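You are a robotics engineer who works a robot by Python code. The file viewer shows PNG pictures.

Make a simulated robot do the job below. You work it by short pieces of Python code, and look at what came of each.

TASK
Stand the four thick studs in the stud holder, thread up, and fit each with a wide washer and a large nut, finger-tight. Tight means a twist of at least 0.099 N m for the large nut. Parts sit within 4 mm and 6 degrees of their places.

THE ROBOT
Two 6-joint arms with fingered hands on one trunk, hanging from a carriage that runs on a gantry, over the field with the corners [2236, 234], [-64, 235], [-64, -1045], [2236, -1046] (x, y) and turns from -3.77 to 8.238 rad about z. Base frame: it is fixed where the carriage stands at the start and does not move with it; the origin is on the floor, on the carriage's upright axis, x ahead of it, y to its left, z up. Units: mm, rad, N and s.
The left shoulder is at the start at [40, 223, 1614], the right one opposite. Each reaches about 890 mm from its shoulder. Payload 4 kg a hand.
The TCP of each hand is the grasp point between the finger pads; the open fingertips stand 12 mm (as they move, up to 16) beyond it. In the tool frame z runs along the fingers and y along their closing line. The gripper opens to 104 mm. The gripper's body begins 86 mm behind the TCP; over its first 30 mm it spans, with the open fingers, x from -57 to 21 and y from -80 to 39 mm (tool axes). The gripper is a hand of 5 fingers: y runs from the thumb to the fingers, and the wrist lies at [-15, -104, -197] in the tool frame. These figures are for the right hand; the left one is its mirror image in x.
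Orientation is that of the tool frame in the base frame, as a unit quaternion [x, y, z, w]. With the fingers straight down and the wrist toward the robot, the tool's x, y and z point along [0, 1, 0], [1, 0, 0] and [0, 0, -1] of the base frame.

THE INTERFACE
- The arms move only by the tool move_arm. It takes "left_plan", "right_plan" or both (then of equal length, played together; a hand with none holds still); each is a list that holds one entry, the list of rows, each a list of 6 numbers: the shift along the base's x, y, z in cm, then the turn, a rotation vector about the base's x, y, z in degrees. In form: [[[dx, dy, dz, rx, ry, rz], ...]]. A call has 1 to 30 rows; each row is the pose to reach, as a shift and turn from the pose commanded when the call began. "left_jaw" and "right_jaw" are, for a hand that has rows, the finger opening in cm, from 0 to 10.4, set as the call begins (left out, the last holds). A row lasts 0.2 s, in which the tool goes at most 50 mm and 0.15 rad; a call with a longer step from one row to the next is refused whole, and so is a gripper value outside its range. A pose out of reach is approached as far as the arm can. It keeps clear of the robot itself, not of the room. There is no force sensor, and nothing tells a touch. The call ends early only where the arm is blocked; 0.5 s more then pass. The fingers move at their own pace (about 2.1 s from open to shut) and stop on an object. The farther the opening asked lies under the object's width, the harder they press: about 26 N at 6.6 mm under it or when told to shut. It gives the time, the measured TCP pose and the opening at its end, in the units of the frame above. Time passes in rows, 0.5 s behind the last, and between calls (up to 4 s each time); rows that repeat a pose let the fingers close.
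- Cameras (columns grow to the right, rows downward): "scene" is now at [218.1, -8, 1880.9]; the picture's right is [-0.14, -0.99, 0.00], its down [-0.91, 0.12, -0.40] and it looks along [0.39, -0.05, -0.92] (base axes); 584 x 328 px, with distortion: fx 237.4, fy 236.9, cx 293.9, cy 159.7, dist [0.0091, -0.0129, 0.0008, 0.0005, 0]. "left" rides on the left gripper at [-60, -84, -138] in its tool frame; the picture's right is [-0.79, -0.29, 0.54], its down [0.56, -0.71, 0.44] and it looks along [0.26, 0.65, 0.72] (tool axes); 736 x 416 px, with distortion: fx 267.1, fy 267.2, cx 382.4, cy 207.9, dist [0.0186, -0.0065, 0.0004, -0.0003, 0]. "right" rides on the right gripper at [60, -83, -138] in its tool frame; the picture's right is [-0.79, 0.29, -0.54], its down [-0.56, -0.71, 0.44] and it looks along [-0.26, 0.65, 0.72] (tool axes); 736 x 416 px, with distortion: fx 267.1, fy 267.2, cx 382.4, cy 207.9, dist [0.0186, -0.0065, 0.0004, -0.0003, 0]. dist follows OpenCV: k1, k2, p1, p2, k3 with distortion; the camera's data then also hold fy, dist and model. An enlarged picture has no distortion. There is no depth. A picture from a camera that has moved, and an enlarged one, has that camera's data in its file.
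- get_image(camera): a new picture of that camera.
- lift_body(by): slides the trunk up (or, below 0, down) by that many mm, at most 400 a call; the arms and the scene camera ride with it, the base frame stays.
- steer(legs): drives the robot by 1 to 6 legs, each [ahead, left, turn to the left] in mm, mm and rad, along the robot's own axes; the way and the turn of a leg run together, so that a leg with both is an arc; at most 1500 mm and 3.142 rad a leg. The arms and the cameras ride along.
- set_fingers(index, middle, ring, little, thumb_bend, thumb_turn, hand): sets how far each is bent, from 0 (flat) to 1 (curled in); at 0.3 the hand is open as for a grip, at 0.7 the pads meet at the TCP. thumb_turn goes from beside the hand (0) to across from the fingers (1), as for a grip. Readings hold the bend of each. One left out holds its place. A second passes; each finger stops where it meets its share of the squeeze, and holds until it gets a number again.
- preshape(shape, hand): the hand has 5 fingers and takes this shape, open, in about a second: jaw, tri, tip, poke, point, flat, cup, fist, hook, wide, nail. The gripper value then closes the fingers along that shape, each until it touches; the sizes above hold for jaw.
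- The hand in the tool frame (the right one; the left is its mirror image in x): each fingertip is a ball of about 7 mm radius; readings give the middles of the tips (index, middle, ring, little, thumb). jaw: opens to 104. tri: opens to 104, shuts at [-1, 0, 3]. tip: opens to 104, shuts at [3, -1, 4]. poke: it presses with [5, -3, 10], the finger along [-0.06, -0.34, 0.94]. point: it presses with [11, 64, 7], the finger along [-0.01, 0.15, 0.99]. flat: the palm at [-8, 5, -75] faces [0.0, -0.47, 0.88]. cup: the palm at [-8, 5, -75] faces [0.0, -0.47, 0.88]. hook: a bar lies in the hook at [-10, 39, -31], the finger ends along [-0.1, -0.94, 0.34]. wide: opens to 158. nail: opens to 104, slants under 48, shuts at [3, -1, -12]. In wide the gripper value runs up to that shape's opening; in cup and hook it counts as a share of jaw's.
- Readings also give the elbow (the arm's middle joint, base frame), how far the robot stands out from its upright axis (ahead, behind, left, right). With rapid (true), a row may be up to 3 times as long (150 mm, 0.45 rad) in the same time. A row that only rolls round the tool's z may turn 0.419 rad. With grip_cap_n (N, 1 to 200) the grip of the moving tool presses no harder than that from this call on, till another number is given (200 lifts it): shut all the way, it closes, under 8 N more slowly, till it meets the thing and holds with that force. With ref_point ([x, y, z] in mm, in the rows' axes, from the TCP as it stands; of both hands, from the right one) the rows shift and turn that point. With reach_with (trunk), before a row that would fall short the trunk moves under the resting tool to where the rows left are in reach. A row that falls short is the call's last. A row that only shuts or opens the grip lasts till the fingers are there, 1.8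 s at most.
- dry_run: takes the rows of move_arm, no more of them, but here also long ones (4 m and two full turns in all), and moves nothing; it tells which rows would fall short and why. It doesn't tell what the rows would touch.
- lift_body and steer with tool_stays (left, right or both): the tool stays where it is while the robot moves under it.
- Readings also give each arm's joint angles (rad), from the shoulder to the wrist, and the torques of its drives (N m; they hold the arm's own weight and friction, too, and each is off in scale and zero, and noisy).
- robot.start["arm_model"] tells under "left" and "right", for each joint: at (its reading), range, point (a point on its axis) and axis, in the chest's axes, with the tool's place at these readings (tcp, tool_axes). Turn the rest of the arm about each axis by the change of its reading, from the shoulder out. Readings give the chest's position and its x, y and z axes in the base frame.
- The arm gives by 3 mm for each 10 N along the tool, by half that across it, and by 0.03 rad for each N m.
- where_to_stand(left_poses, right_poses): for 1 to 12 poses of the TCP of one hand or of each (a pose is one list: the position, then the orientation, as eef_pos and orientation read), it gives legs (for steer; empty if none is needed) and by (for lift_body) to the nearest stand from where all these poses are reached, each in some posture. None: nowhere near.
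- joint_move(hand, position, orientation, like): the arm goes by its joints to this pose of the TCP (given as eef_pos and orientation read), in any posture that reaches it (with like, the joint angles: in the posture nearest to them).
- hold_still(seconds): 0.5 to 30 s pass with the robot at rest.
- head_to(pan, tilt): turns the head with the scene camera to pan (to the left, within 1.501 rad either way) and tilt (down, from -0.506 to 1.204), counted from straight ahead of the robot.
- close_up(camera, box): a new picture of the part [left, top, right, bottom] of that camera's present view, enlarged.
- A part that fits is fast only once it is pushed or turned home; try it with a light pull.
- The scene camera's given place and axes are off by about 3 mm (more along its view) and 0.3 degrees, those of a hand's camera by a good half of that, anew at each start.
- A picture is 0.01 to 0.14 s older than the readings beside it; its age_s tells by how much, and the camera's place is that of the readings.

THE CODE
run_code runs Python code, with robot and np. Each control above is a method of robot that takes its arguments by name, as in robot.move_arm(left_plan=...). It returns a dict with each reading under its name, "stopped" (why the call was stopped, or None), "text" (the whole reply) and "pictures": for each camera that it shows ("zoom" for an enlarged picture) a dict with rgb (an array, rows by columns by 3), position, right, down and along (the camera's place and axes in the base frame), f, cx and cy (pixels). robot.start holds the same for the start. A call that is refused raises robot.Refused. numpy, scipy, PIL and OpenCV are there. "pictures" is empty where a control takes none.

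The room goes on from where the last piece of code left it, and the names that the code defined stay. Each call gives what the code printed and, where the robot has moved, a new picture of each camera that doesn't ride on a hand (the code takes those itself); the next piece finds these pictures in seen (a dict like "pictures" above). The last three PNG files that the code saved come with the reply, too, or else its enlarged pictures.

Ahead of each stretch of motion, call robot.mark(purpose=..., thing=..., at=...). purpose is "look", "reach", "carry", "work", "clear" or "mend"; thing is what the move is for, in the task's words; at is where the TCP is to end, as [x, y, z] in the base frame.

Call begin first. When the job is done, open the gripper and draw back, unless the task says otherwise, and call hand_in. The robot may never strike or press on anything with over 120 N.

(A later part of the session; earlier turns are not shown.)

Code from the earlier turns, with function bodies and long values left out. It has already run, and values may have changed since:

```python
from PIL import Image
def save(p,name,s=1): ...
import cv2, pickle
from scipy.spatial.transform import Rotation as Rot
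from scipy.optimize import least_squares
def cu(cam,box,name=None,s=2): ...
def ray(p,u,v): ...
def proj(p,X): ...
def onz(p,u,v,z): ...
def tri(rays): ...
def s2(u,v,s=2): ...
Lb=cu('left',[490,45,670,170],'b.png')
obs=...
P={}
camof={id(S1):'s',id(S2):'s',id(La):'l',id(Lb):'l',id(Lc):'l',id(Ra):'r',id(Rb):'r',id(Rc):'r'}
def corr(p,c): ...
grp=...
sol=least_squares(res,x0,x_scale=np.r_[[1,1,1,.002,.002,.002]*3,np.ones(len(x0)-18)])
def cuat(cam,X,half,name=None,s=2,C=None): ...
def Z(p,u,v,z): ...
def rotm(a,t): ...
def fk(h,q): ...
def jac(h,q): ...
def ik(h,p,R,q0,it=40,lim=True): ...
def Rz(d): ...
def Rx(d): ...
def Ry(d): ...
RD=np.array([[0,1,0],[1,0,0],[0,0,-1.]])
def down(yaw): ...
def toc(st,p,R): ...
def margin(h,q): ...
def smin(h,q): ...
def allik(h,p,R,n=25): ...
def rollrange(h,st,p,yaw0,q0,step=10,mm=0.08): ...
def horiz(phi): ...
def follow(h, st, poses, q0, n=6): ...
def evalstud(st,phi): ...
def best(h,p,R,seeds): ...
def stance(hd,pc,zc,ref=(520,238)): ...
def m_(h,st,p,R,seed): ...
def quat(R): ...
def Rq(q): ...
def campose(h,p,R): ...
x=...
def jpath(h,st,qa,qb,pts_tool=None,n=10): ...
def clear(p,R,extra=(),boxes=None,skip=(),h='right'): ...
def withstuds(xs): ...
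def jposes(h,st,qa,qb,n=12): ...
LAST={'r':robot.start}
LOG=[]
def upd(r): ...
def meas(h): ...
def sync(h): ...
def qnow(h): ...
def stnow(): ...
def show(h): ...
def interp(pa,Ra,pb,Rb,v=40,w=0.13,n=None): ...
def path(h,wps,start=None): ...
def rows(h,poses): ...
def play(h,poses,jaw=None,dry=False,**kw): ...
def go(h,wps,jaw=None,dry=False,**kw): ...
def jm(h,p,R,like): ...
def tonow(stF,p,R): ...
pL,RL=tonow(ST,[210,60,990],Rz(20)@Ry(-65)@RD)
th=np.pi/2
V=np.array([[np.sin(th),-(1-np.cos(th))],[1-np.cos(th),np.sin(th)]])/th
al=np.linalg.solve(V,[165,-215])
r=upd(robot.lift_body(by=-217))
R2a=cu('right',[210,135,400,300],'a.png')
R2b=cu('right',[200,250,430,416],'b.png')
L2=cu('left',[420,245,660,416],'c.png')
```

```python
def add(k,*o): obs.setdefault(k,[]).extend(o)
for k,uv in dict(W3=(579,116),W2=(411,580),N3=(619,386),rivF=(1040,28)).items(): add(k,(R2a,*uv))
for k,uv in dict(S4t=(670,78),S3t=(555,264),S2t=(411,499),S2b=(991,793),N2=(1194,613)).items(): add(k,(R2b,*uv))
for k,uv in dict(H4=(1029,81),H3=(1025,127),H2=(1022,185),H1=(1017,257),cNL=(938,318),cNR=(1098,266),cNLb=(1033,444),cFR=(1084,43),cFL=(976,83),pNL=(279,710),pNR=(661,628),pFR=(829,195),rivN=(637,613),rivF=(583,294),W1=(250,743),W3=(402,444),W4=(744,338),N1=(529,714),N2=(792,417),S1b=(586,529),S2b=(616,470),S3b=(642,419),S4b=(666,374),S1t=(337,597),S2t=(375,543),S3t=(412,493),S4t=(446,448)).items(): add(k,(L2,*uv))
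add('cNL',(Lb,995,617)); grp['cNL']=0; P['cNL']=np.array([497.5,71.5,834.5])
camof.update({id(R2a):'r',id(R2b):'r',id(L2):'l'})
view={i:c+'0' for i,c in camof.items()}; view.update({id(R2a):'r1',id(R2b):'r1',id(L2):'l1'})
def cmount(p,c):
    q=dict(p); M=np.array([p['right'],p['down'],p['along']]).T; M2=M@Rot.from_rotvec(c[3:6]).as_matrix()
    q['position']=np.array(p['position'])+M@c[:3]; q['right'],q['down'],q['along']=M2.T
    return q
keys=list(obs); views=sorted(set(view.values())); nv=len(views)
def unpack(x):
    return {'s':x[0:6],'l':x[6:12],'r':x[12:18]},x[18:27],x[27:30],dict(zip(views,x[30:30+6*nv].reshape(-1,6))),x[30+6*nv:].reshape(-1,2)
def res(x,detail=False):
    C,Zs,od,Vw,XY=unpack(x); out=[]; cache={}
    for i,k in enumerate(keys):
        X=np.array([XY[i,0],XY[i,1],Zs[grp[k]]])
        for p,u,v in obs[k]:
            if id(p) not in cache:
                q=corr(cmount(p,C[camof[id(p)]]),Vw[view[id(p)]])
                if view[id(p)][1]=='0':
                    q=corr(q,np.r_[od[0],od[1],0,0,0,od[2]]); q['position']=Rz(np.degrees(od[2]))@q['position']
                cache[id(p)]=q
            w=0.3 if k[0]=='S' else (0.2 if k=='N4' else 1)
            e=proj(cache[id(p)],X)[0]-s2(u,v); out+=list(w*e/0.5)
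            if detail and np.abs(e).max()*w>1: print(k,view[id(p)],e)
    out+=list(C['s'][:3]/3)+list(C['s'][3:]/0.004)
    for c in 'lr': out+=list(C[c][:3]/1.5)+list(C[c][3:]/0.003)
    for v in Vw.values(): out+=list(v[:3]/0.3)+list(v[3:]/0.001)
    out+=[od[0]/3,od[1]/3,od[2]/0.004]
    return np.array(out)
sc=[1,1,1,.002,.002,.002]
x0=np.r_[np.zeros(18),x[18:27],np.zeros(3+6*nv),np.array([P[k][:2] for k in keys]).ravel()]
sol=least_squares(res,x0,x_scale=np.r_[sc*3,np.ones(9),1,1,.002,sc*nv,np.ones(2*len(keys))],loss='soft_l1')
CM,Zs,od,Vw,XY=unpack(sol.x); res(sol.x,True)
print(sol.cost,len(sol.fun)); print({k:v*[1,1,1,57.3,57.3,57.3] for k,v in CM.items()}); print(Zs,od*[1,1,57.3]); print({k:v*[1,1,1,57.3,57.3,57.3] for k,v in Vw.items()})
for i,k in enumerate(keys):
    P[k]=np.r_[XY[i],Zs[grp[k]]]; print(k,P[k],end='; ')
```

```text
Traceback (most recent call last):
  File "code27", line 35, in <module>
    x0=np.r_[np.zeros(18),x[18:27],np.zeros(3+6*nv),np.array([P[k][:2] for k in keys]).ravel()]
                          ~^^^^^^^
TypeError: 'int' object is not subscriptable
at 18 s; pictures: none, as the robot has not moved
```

```python
x0=np.r_[np.zeros(18),[834.5,798.8,799,804,803,804,806,811,820.6],np.zeros(3+6*nv),np.array([P[k][:2] for k in keys]).ravel()]
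sol=least_squares(res,x0,x_scale=np.r_[sc*3,np.ones(9),1,1,.002,sc*nv,np.ones(2*len(keys))],loss='soft_l1')
CM,Zs,od,Vw,XY=unpack(sol.x); res(sol.x,True)
print(sol.cost,len(sol.fun)); print({k:v*[1,1,1,57.3,57.3,57.3] for k,v in CM.items()}); print(Zs,od*[1,1,57.3]); print({k:v*[1,1,1,57.3,57.3,57.3] for k,v in Vw.items()})
for i,k in enumerate(keys):
    P[k]=np.r_[XY[i],Zs[grp[k]]]; print(k,P[k],end='; ')
```

```text
cFL l1 [0.61 1.86]
pNR l1 [-1.2   0.04]
36.94405544316618 267
{'s': array([ 0.62,  1.01,  4.37,  0.16,  0.22, -0.18]), 'l': array([-0.08,  1.5 , -2.28,  0.01, -0.01,  0.14]), 'r': array([ 0.19,  0.52,  1.06,  0.04, -0.01,  0.01])}
[834.51 798.66 799.52 804.41 803.3  804.51 806.2  811.26 820.02] [1.25 0.61 0.02]
{'l0': array([-0.07,  0.05,  0.07,  0.01, -0.01, -0.06]), 'l1': array([ 0.06, -0.01, -0.01, -0.04, -0.  ,  0.01]), 'r0': array([ 0.08, -0.03,  0.05,  0.  , -0.02,  0.03]), 'r1': array([-0.07,  0.01, -0.08, -0.  ,  0.02, -0.03]), 's0': array([ 0.  , -0.01, -0.03, -0.01, -0.01,  0.  ])}
H4 [702.95  52.83 834.51]; H3 [642.68  52.74 834.51]; H2 [582.57  52.66 834.51]; H1 [522.49  52.65 834.51]; cFL [727.52  72.54 834.51]; cFR [727.55  32.93 834.51]; cNR [497.68  32.67 834.51]; cNLb [497.85  72.33 798.66]; W1 [429.94 314.2  799.52]; W2 [564.61 330.81 799.52]; W3 [665.66 364.58 799.52]; W4 [626.08 173.35 806.2 ]; N1 [406.67 192.31 804.41]; N2 [544.37 142.53 804.41]; N3 [614.47 323.5  804.41]; N4 [715.5  190.32 811.26]; pFR [787.11 163.25 803.3 ]; pFL [787.7 303.  803.3]; pNL [437.73 302.22 803.3 ]; pNR [437.71 163.15 803.3 ]; rivF [779.94 295.19 804.51]; rivN [445.54 170.76 804.51]; S1t [468.51 282.95 820.02]; S1b [468.03 183.2  820.02]; S2t [503.28 282.58 820.02]; S2b [503.02 182.9  820.02]; S3t [538.32 282.53 820.02]; S3b [538.26 183.28 820.02]; S4t [573.08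 282.32 820.02]; S4b [572.9  183.17 820.02]; cNL [497.66  72.36 834.51];
at 18 s; pictures: none, as the robot has not moved
```

```python
def pic(h,name=None,s=2):
    p=robot.get_image(camera=h)['pictures'][h]
    if name: save(p,name,s)
    return cmount(p,CM[h[0]])
def zoom(cam,X,half=62,name=None,s=2):
    full=pic(cam); u,v=proj(full,X)[0]; H,W=full['rgb'].shape[:2]; hw=half; hh=half*H/W
    u=min(max(u,hw),W-hw); v=min(max(v,hh),H-hh)
    return cmount(cu(cam,[round(u-hw),round(v-hh),round(u+hw),round(v+hh)],name,s),CM[cam[0]])
def tips(h):
    p,R=meas(h); return np.array([p+R@np.array(t) for t in LAST['r'][h+'_fingertips']])
robot.mark(purpose='reach',thing='thick stud',at=[573,243.5,820.5])
r=go('right',[([573,243.5,845],down(0),dict(n=7))],jaw=22)
print(r['right_fingertips'],r['right_bend']); print(tips('right'))
a=zoom('right',[573,243,830],120,'a.png'); b=zoom('left',[573,243,835],62,'b.png')
```

```text
t=19.7 right p=[572.5 244.7 844.8] w=25.7 q=[ 0.17  0.09  1.3  -0.56 -1.49  1.63] err=[-0.5  1.2 -0.2] rot=[ 0.  0. -0.]
[[6.7, 18.9, 4.6], [-10.4, 19.0, 4.4], [-26.3, -6.4, -55.2], [-41.4, -10.3, -61.0], [0.2, -21.9, 2.7]] [0.61, 0.6, 0.95, 0.96, 0.59, 1.0]
[[591.4 251.4 840.2]
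 [591.5 234.3 840.4]
 [566.1 218.4 900. ]
 [562.2 203.3 905.8]
 [550.6 244.9 842.1]]
at 20 s; pictures: scene, a.png, b.png
```

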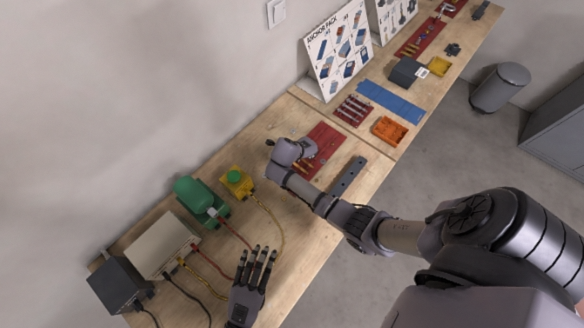

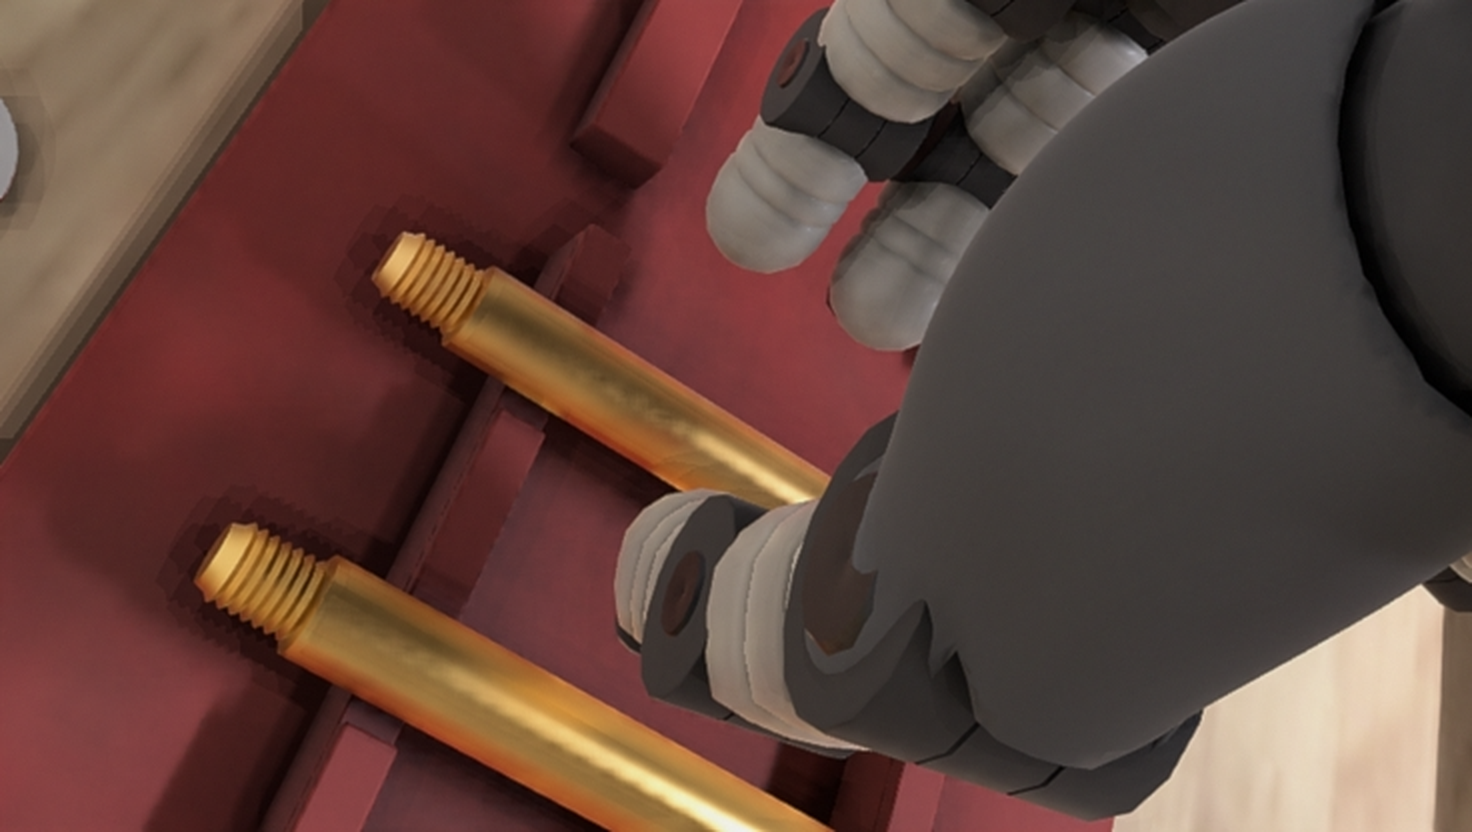

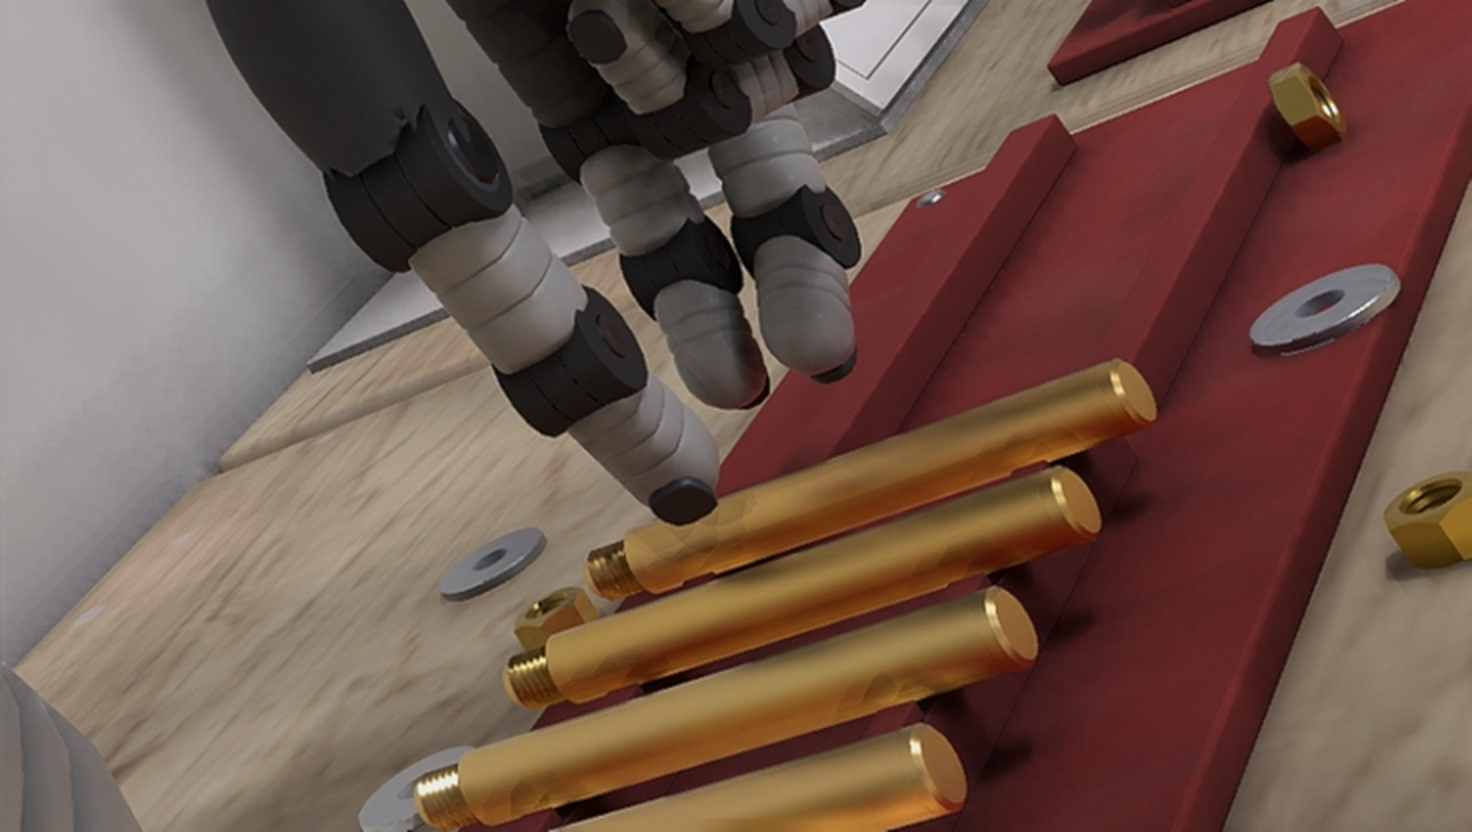

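```python
r=go('right',[([574,242.3,821.5],None,dict(n=3))],jaw=18.5); print(tips('right'))
r=go('right',[([574,242.3,821.5],None,dict(n=1))],jaw=0,grip_cap_n=18); print(r['right_fingertips'],r['right_bend'])
a=zoom('right',[573,255,820],90,'a.png'); b=zoom('left',[573,243,835],62,'b.png')
```

```text
t=20.7 right p=[573.2 242.9 821.1] w=18.3 q=[ 0.18  0.08  1.21 -0.57 -1.43  1.67] err=[-0.8  0.6 -0.4] rot=[ 0.  0. -0.]
[[589.1 249.8 816.9]
 [588.5 232.6 816.5]
 [566.8 216.6 876.3]
 [564.5 201.7 883.4]
 [556.4 242.9 818.2]]
t=21.8 right p=[573.4 242.7 821.1] w=4.6 q=[ 0.18  0.08  1.21 -0.57 -1.43  1.67] err=[-0.6  0.4 -0.4] rot=[0.   0.   0.16]
[[6.7, 6.7, 3.6], [-10.4, 6.2, 3.8], [-25.7, -6.9, -55.9], [-42.1, -8.6, -63.6], [-0.3, -10.0, 3.7]] [0.7, 0.7, 0.96, 0.97, 0.67, 1.0]
at 22 s; pictures: scene, a.png, b.png
```

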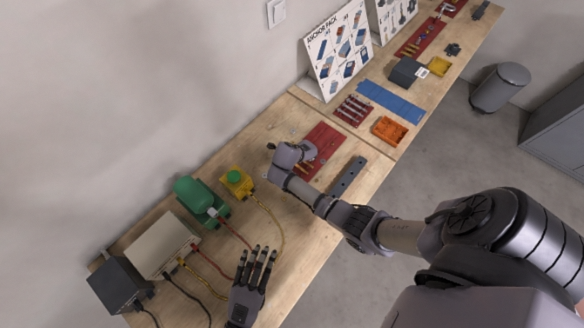

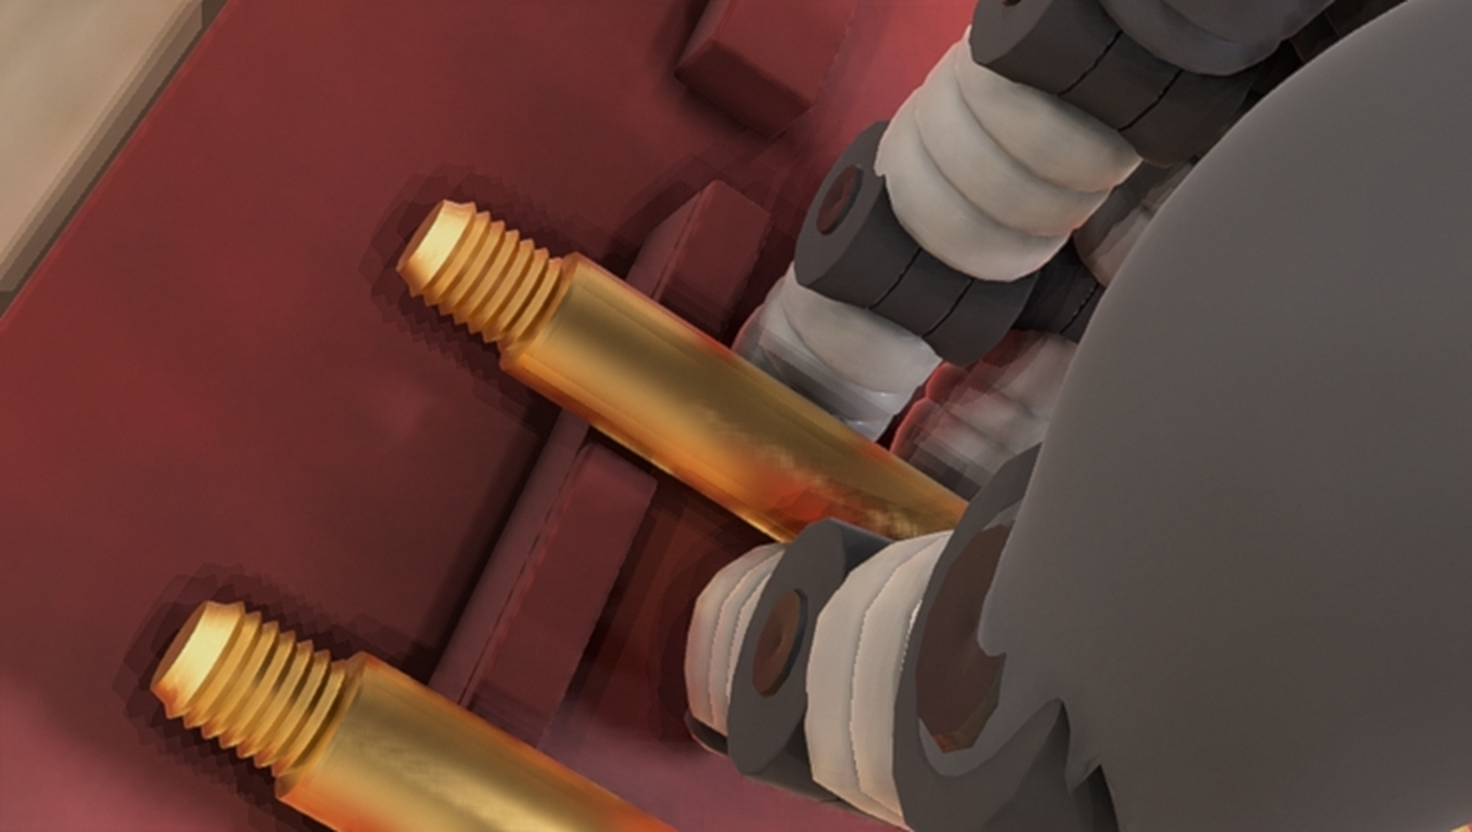

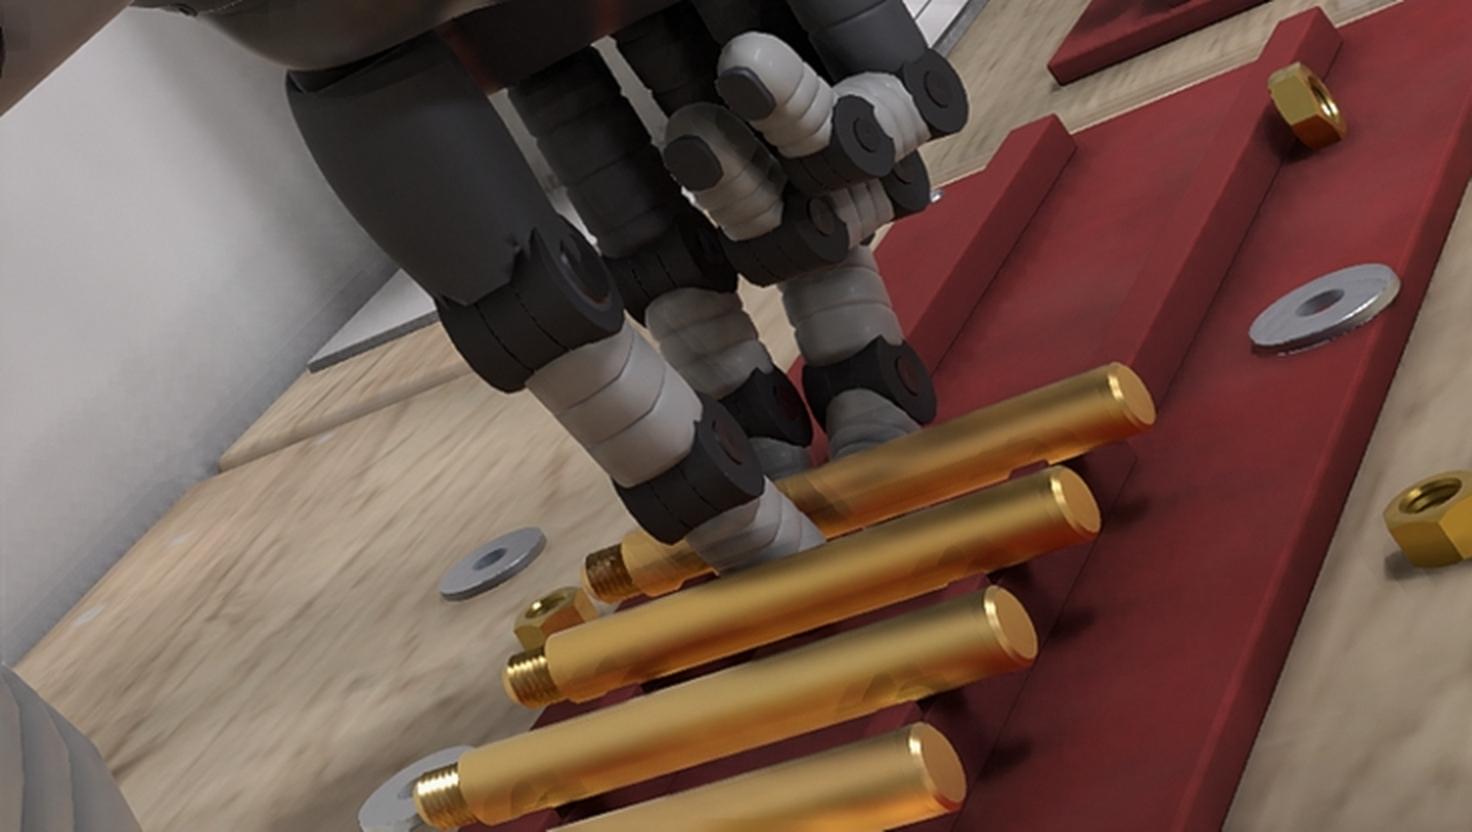

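```python
robot.mark(purpose='carry',thing='thick stud',at=[703,52.8,872])
r=go('right',[([574,242.3,835],None,dict(n=1)),([574,238,870],None,dict(n=1)),([590,160,950],Rx(35)@RD,dict(n=5))]); print(r['right_fingertips'])
p,R=meas('right')
a=zoom('right',p+R@[15,0,0],90,'a.png'); b=zoom('left',p,62,'b.png')
```

```text
t=23.7 right p=[588.8 163.5 950.4] w=0.0 q=[-0.42  0.24  2.03 -0.57 -1.2   2.05] err=[-1.2  3.5  0.4] rot=[ 0.15 -0.28  0.08]
[[6.1, 4.9, 4.2], [-10.5, 0.7, 3.3], [-27.6, -6.9, -64.6], [-43.3, -8.5, -68.5], [0.6, -2.6, 2.0]]
at 24 s; pictures: scene, a.png, b.png
```

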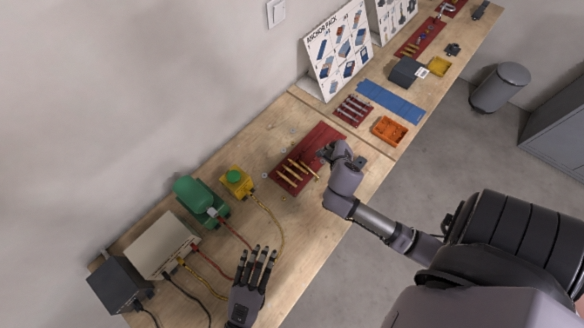

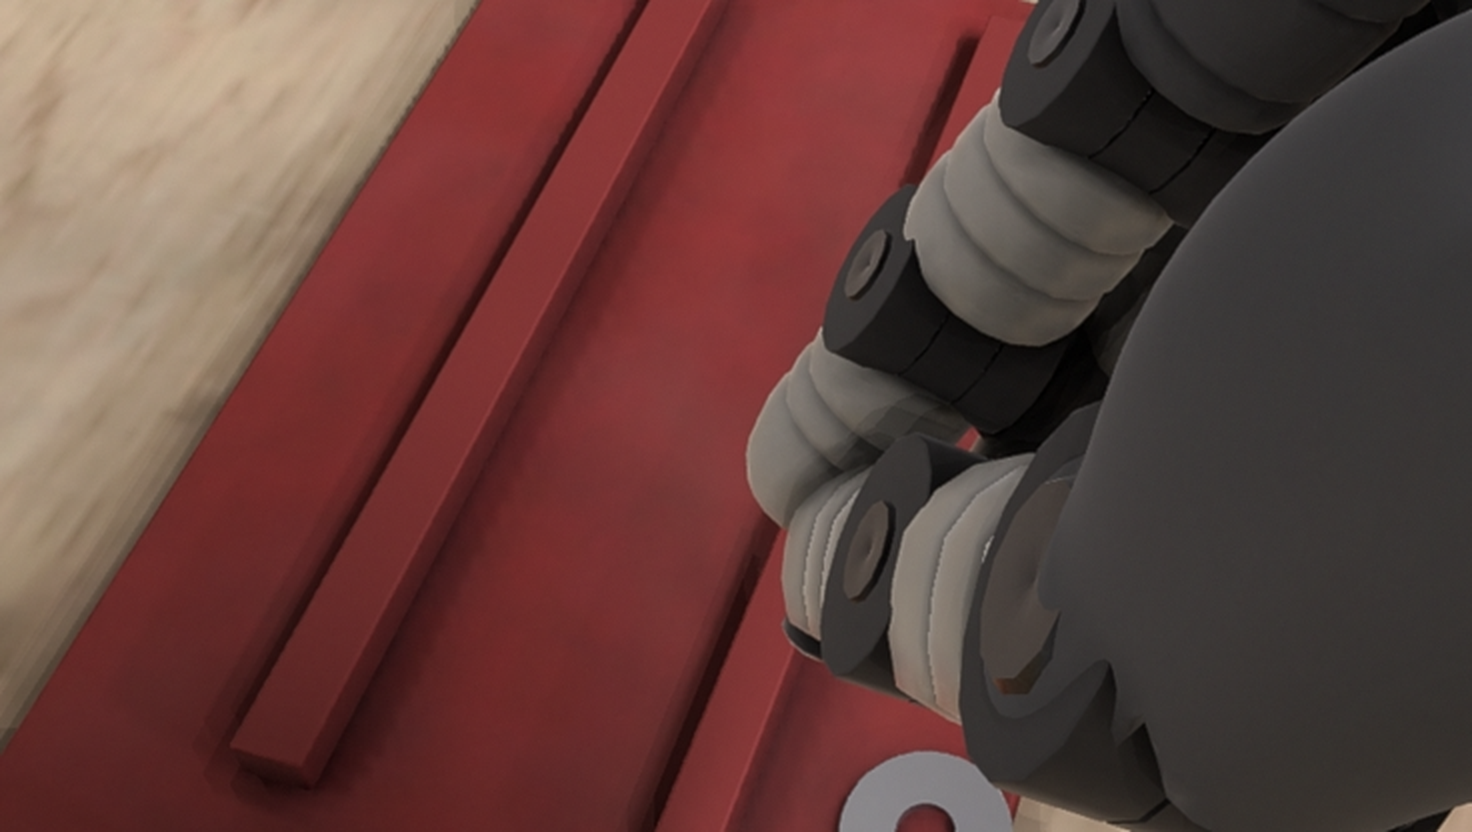

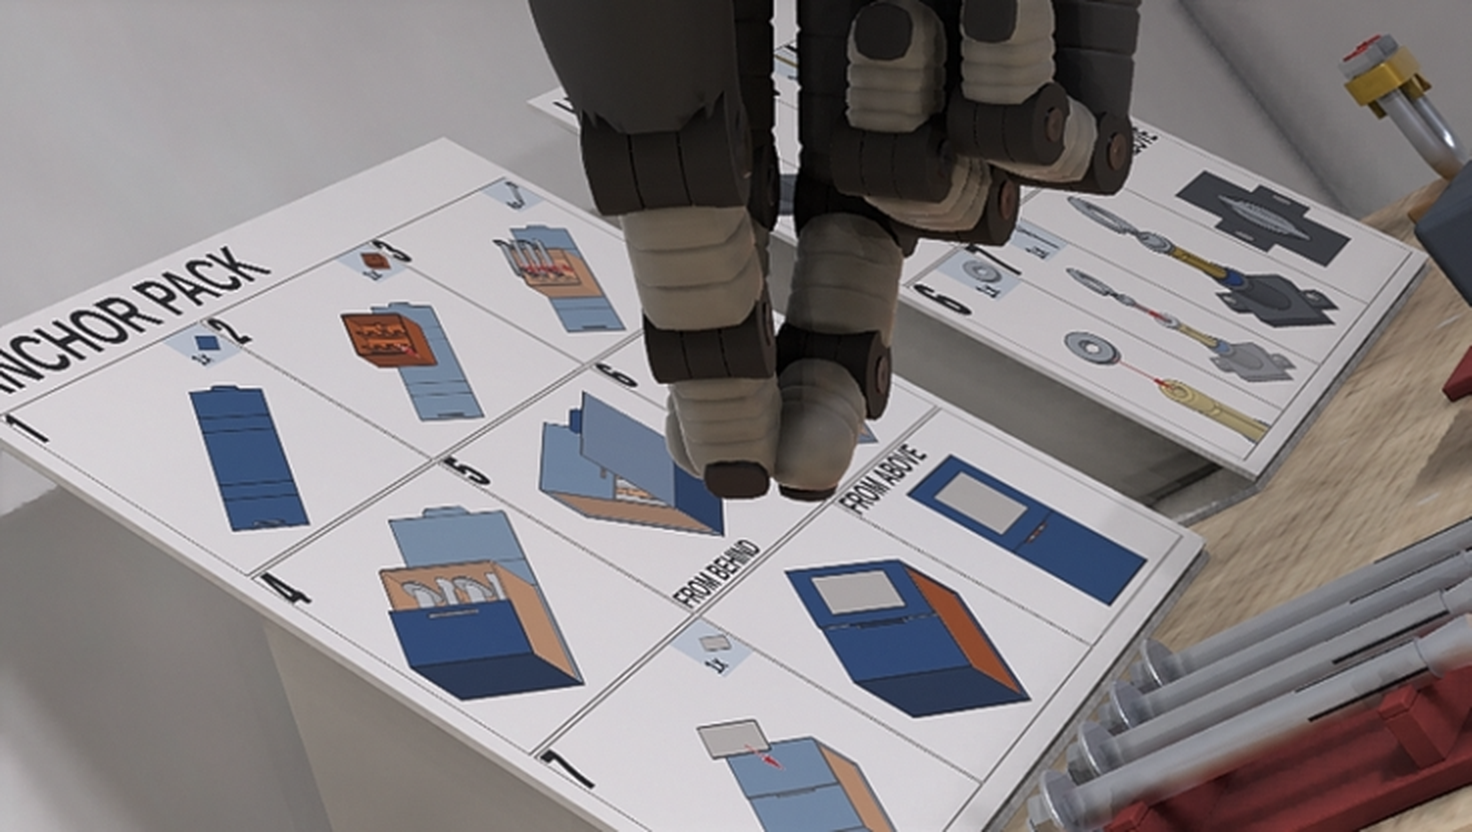

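```python
a=zoom('scene',[560,220,815],49,'a.png'); b=zoom('left',[560,210,815],90,'b.png'); c=pic('right','c.png')
for l in LOG[-3:]: print(l['t'],l['right_joint torques'],l['right_bend'])
```

```text
20.7 [7.82, 2.02, 0.13, 6.72, -1.52, -0.1, 0.03] [0.63, 0.63, 0.95, 0.96, 0.63, 1.0]
21.8 [8.7, 1.11, 0.4, 6.77, -1.55, 0.01, 0.05] [0.7, 0.7, 0.96, 0.97, 0.67, 1.0]
23.7 [1.27, 2.93, 0.12, 6.61, -1.47, 0.32, 0.04] [0.7, 0.72, 1.0, 1.0, 0.71, 1.0]
at 24 s; pictures: a.png, b.png, c.png
```

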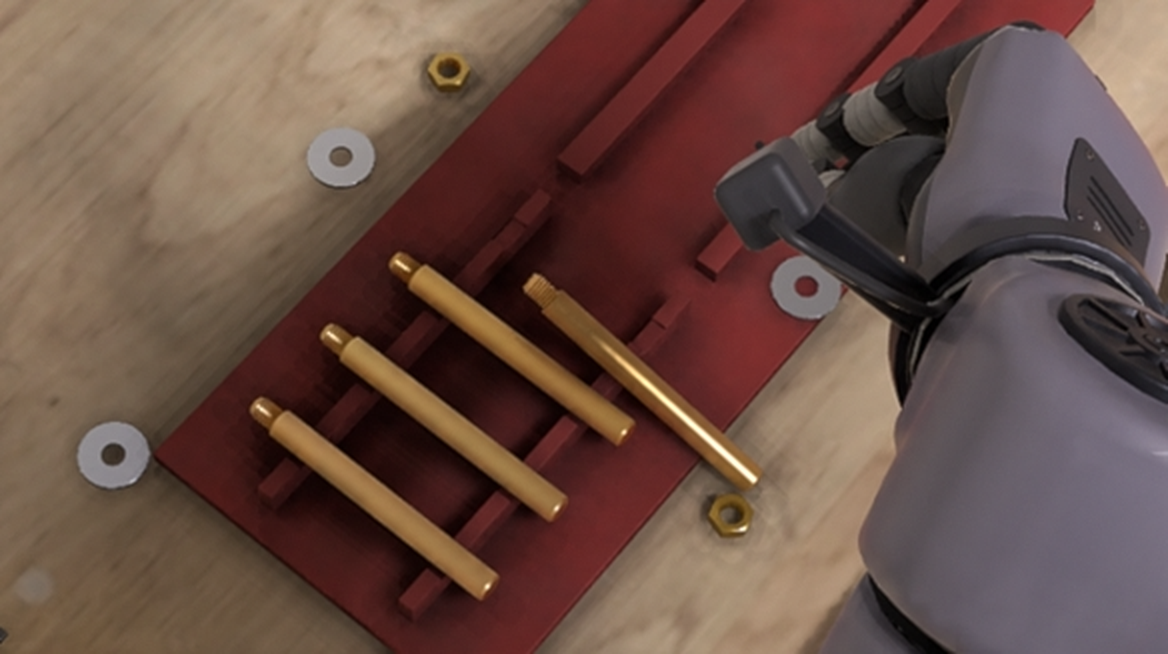

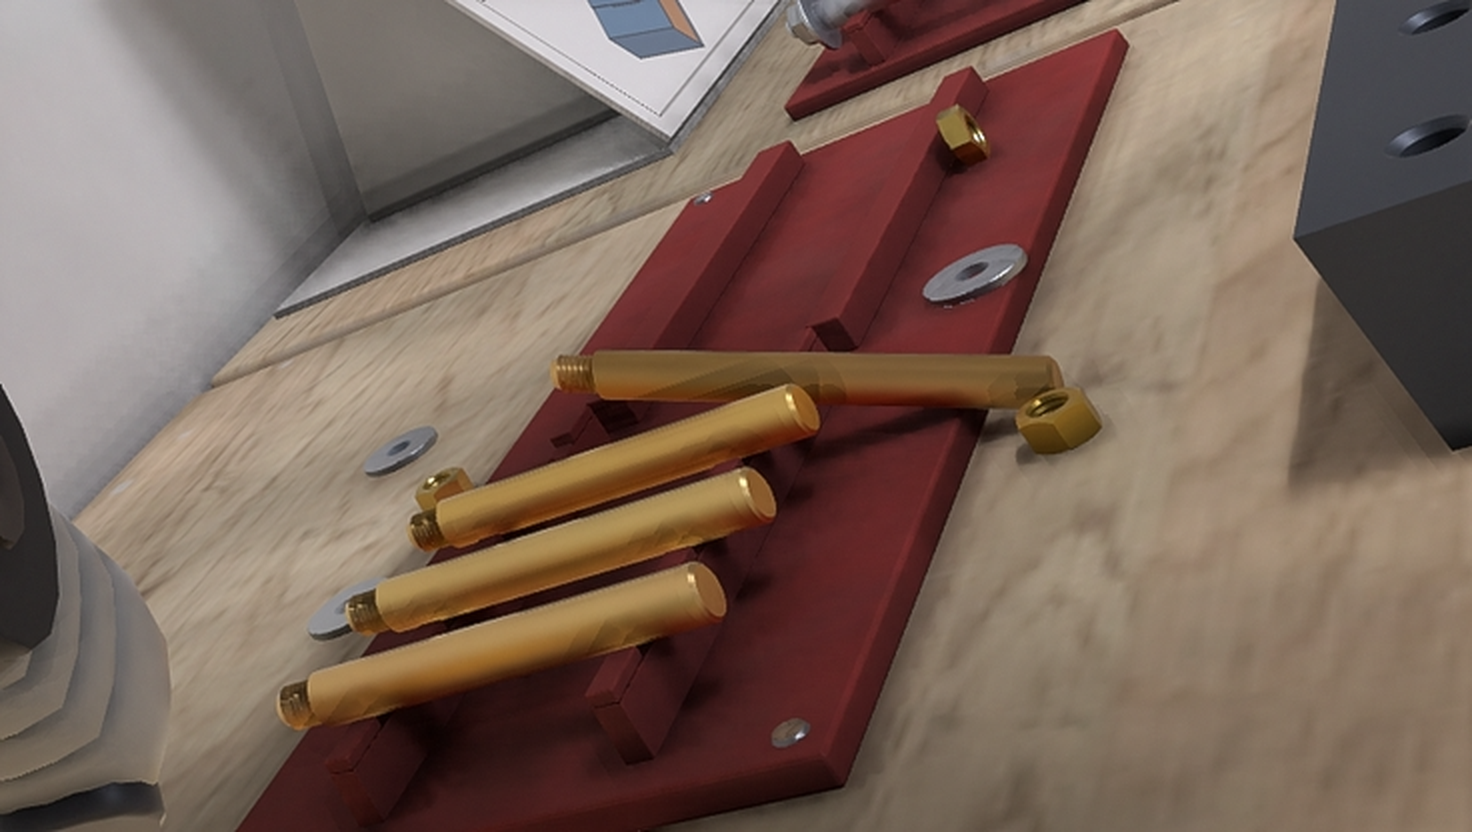

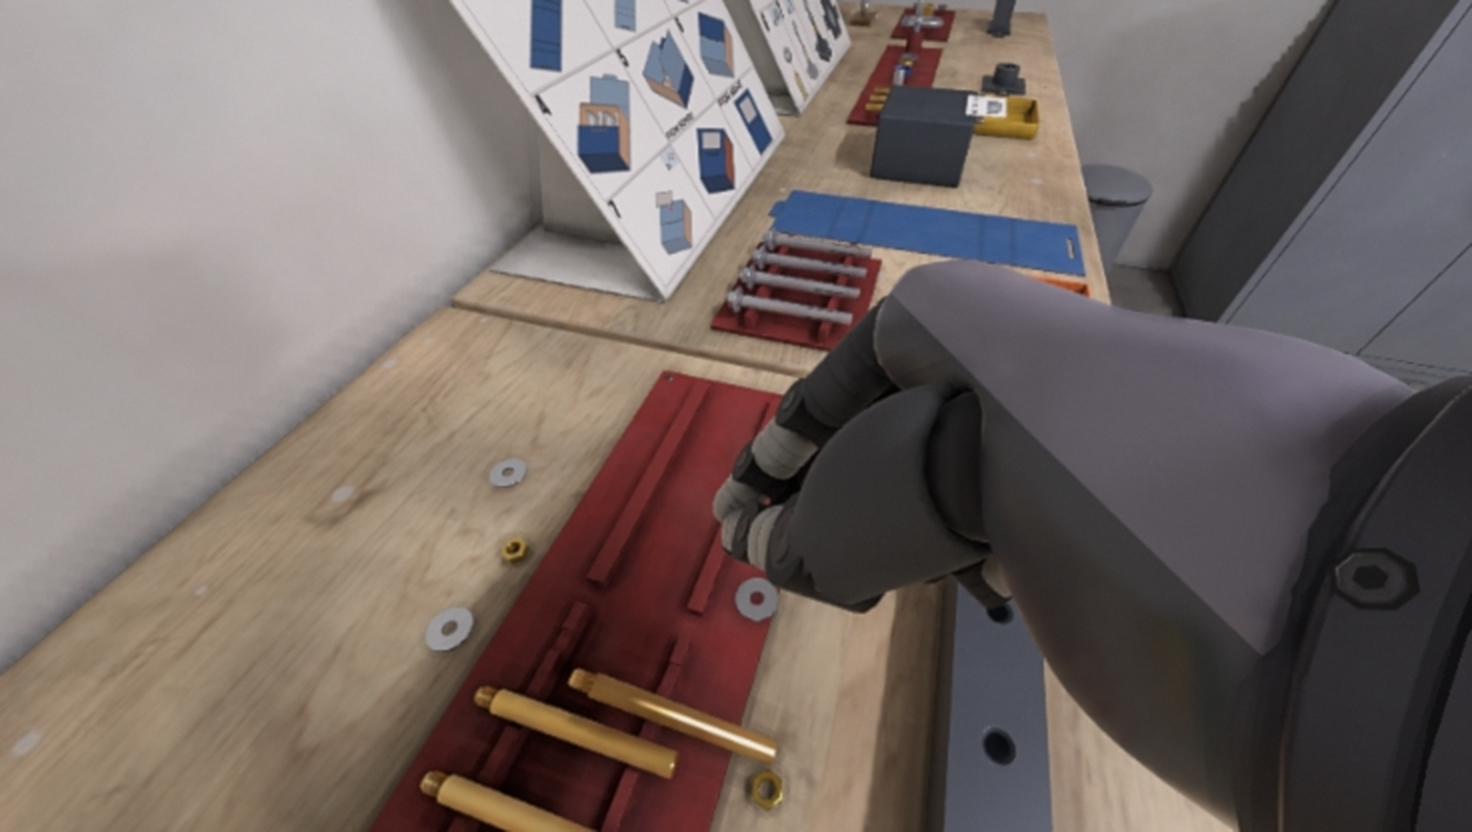

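```python
Sa,Lb2=a,b
old=zoom('left',[573,243,835],62)
def p2(p,X): return (proj(p,X)+0.5)*2-0.5
print('tips at 19.7',p2(old,[[591.4,251.4,840.2],[591.5,234.3,840.4],[550.6,244.9,842.1]]).round())
print('tips at 21.8',p2(old,[[580.1,249.4,817.5],[579.6,232.3,817.3],[563.4,242.4,817.4]]).round())
print('studs',p2(old,[P['S4b'],P['S4t'],P['S3b'],P['S3t'],P['S2b'],P['S2t']]).round(), 'px/mm',2*old['f']/np.dot(np.array([573,243,835])-old['position'],old['along']))
def draw(p,name,pts=(),balls=(),s=2):
    im=np.ascontiguousarray(np.array(Image.fromarray(p['rgb'].astype(np.uint8)).resize((p['rgb'].shape[1]*s,p['rgb'].shape[0]*s),Image.LANCZOS)))
    for X in pts:
        u,v=(proj(p,X)[0]+0.5)*s-0.5; cv2.circle(im,(int(round(u)),int(round(v))),2,(0,255,0),-1)
    for X,r in balls:
        u,v=(proj(p,X)[0]+0.5)*s-0.5; rr=s*p['f']*r/np.dot(np.array(X)-p['position'],p['along']); cv2.circle(im,(int(round(u)),int(round(v))),int(rr),(0,255,255),1)
    Image.fromarray(im).save(name)
p,R=meas('right'); T=tips('right')
draw(zoom('left',p,62),'a.png',T,[(t,7) for t in T]); draw(zoom('right',p,62),'b.png',T,[(t,7) for t in T])
Rz3=zoom('right',[555,190,820],75,'c.png')
```

```text
tips at 19.7 [[717. 355.]
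 [803. 321.]
 [658. 443.]]
tips at 21.8 [[789. 513.]
 [879. 484.]
 [794. 550.]]
studs [[1138.  390.]
 [ 601.  575.]
 [1081.  499.]
 [ 521.  682.]
 [1019.  622.]
 [ 433.  801.]] px/mm 6.218396503698668
at 24 s; pictures: a.png, b.png, c.png
```

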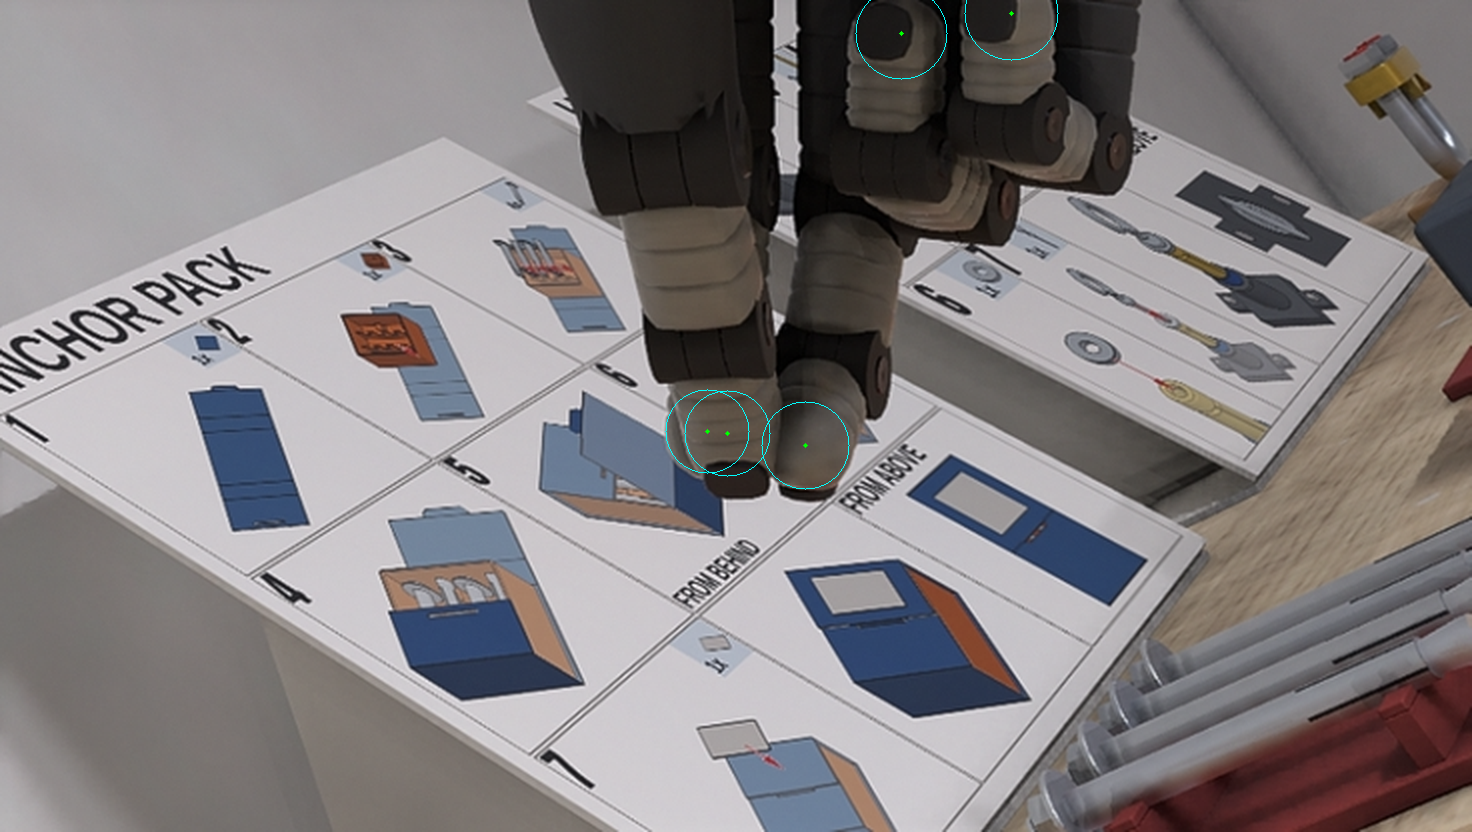

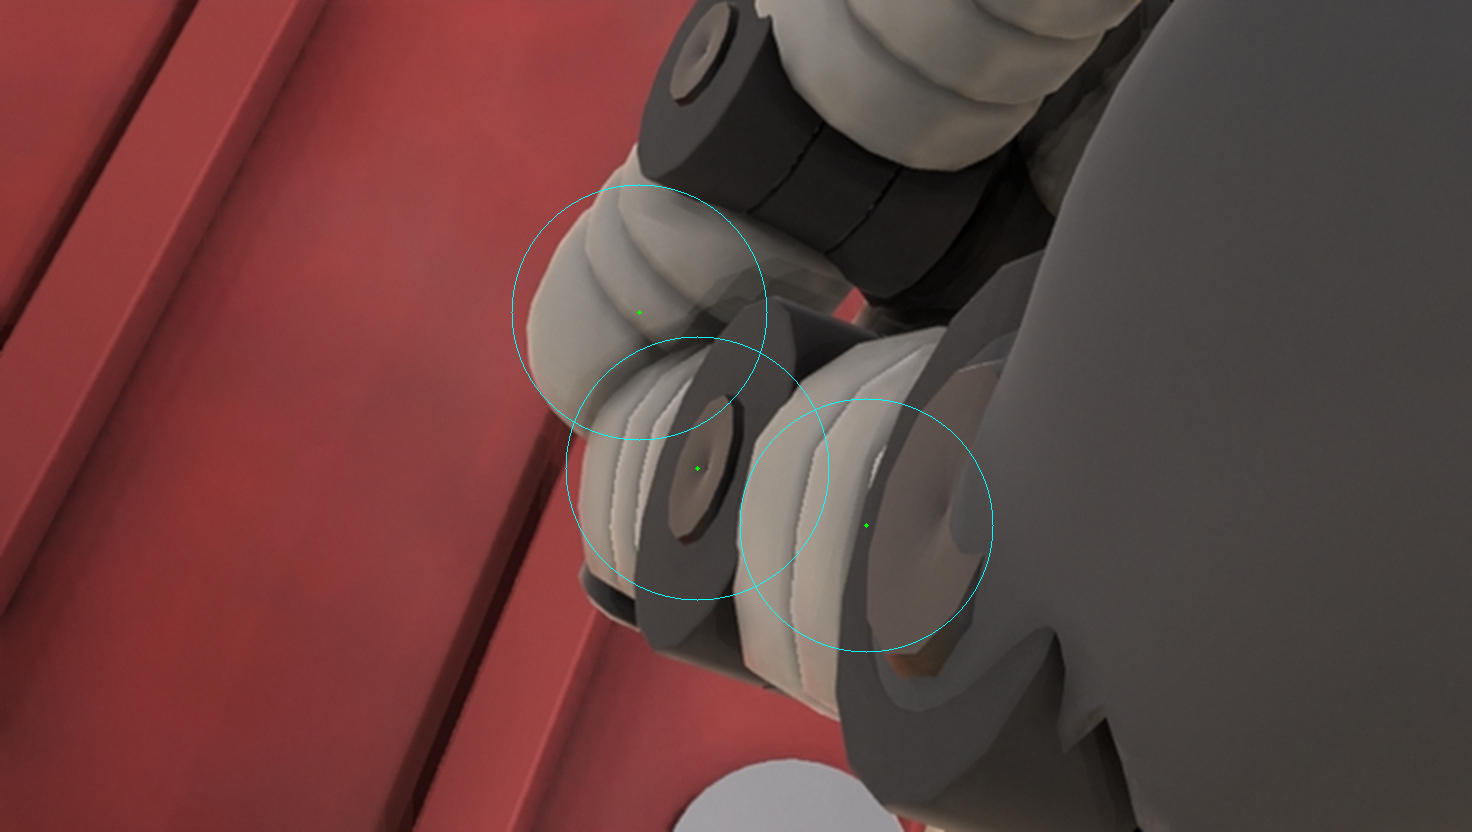

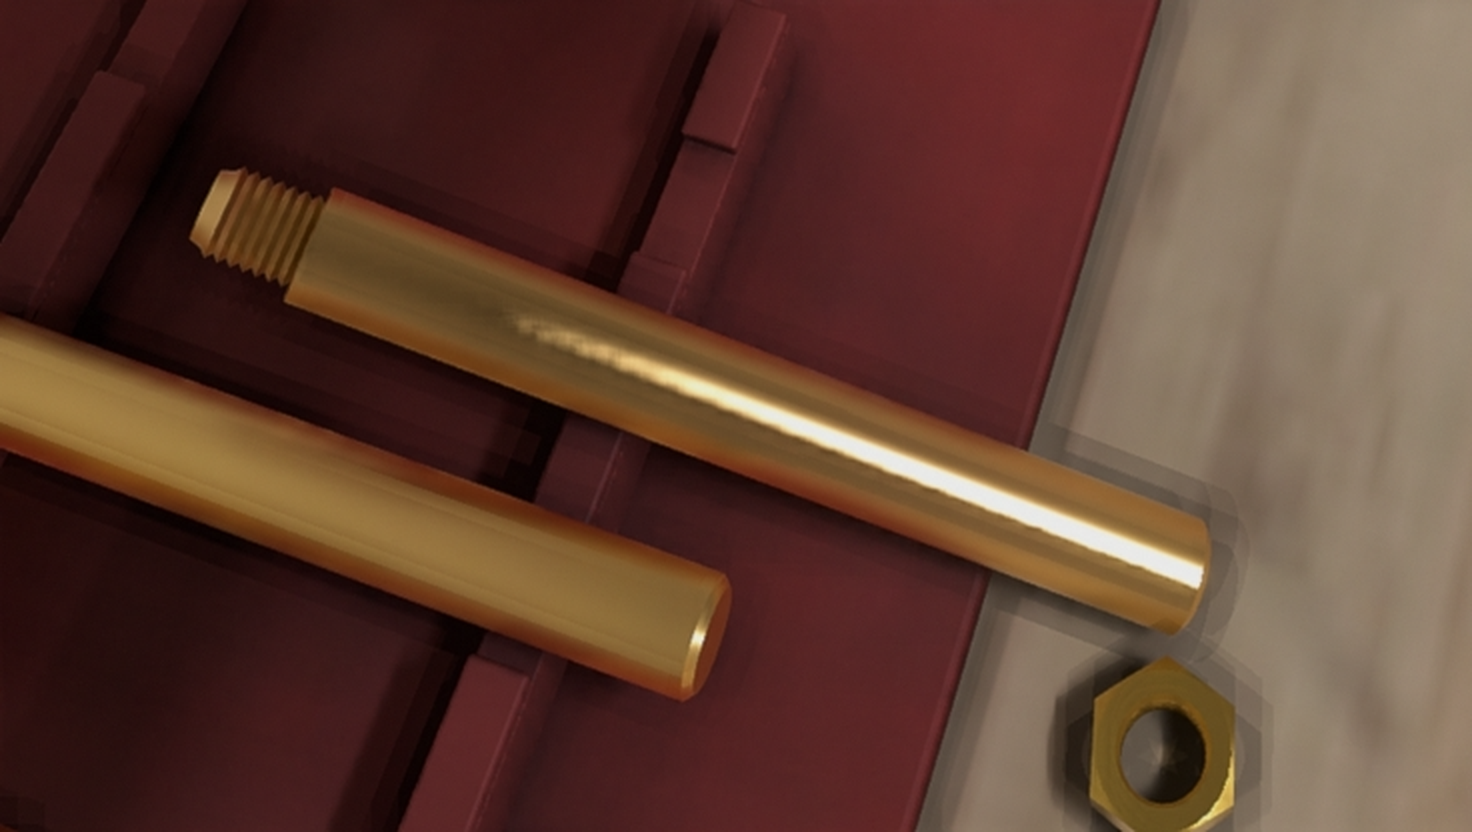

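```python
def T3(*o): return tri([ray(p,*s2(u,v)) for p,u,v in o])
Ft,e1=T3((Rz3,208,208),(Lb2,556,373),(Sa,531,282)); Fb,e2=T3((Rz3,1186,575),(Lb2,1055,383),(Sa,749,478))
print(Ft,e1,Fb,e2,np.linalg.norm(Ft-Fb)); dF=(Ft-Fb)/np.linalg.norm(Ft-Fb); print(dF,np.degrees(np.arcsin(dF[2])))
print('S3b',T3((Rz3,708,637),(Lb2,800,409),(Sa,627,433)),'N2',T3((Rz3,1163,752),(Lb2,1051,404),(Sa,731,513)))
print('rail top',T3((Rz3,735,153),(Sa,669,330)), Z(Rz3,683,133,817),Z(Rz3,735,153,817),Z(Rz3,143,88,817))
for s in (35,50,60,70,75,80,85): print(s,Fb+dF*s)
```

```text
[552.91 238.94 837.62] [1.3551067470599099, 0.3545256618733882, 1.5265325892253097] [557.07 146.56 803.76] [1.0078639522192416, 0.38422463284028946, 1.2365461117734509] 98.48410895875644
[-0.04  0.94  0.34] 20.110709901230166
S3b (array([537.18, 184.94, 820.23]), [1.0919232761745223, 0.7179069011742764, 1.4352288216746651]) N2 (array([542.76, 143.88, 805.37]), [1.2901166465430627, 0.5500740380224507, 1.4422840317614383])
rail top (array([580.48, 201.07, 806.98]), [1.4818625163591737, 1.4818625163591144]) [578.19 205.97 817.  ] [577.91 200.13 817.  ] [566.33 261.16 817.  ]
35 [555.59 179.39 815.79]
50 [554.96 193.46 820.95]
60 [554.54 202.84 824.39]
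70 [554.11 212.22 827.83]
75 [553.9  216.91 829.55]
80 [553.69 221.6  831.27]
85 [553.48 226.29 832.99]
at 24 s; pictures: none, as the robot has not moved
```

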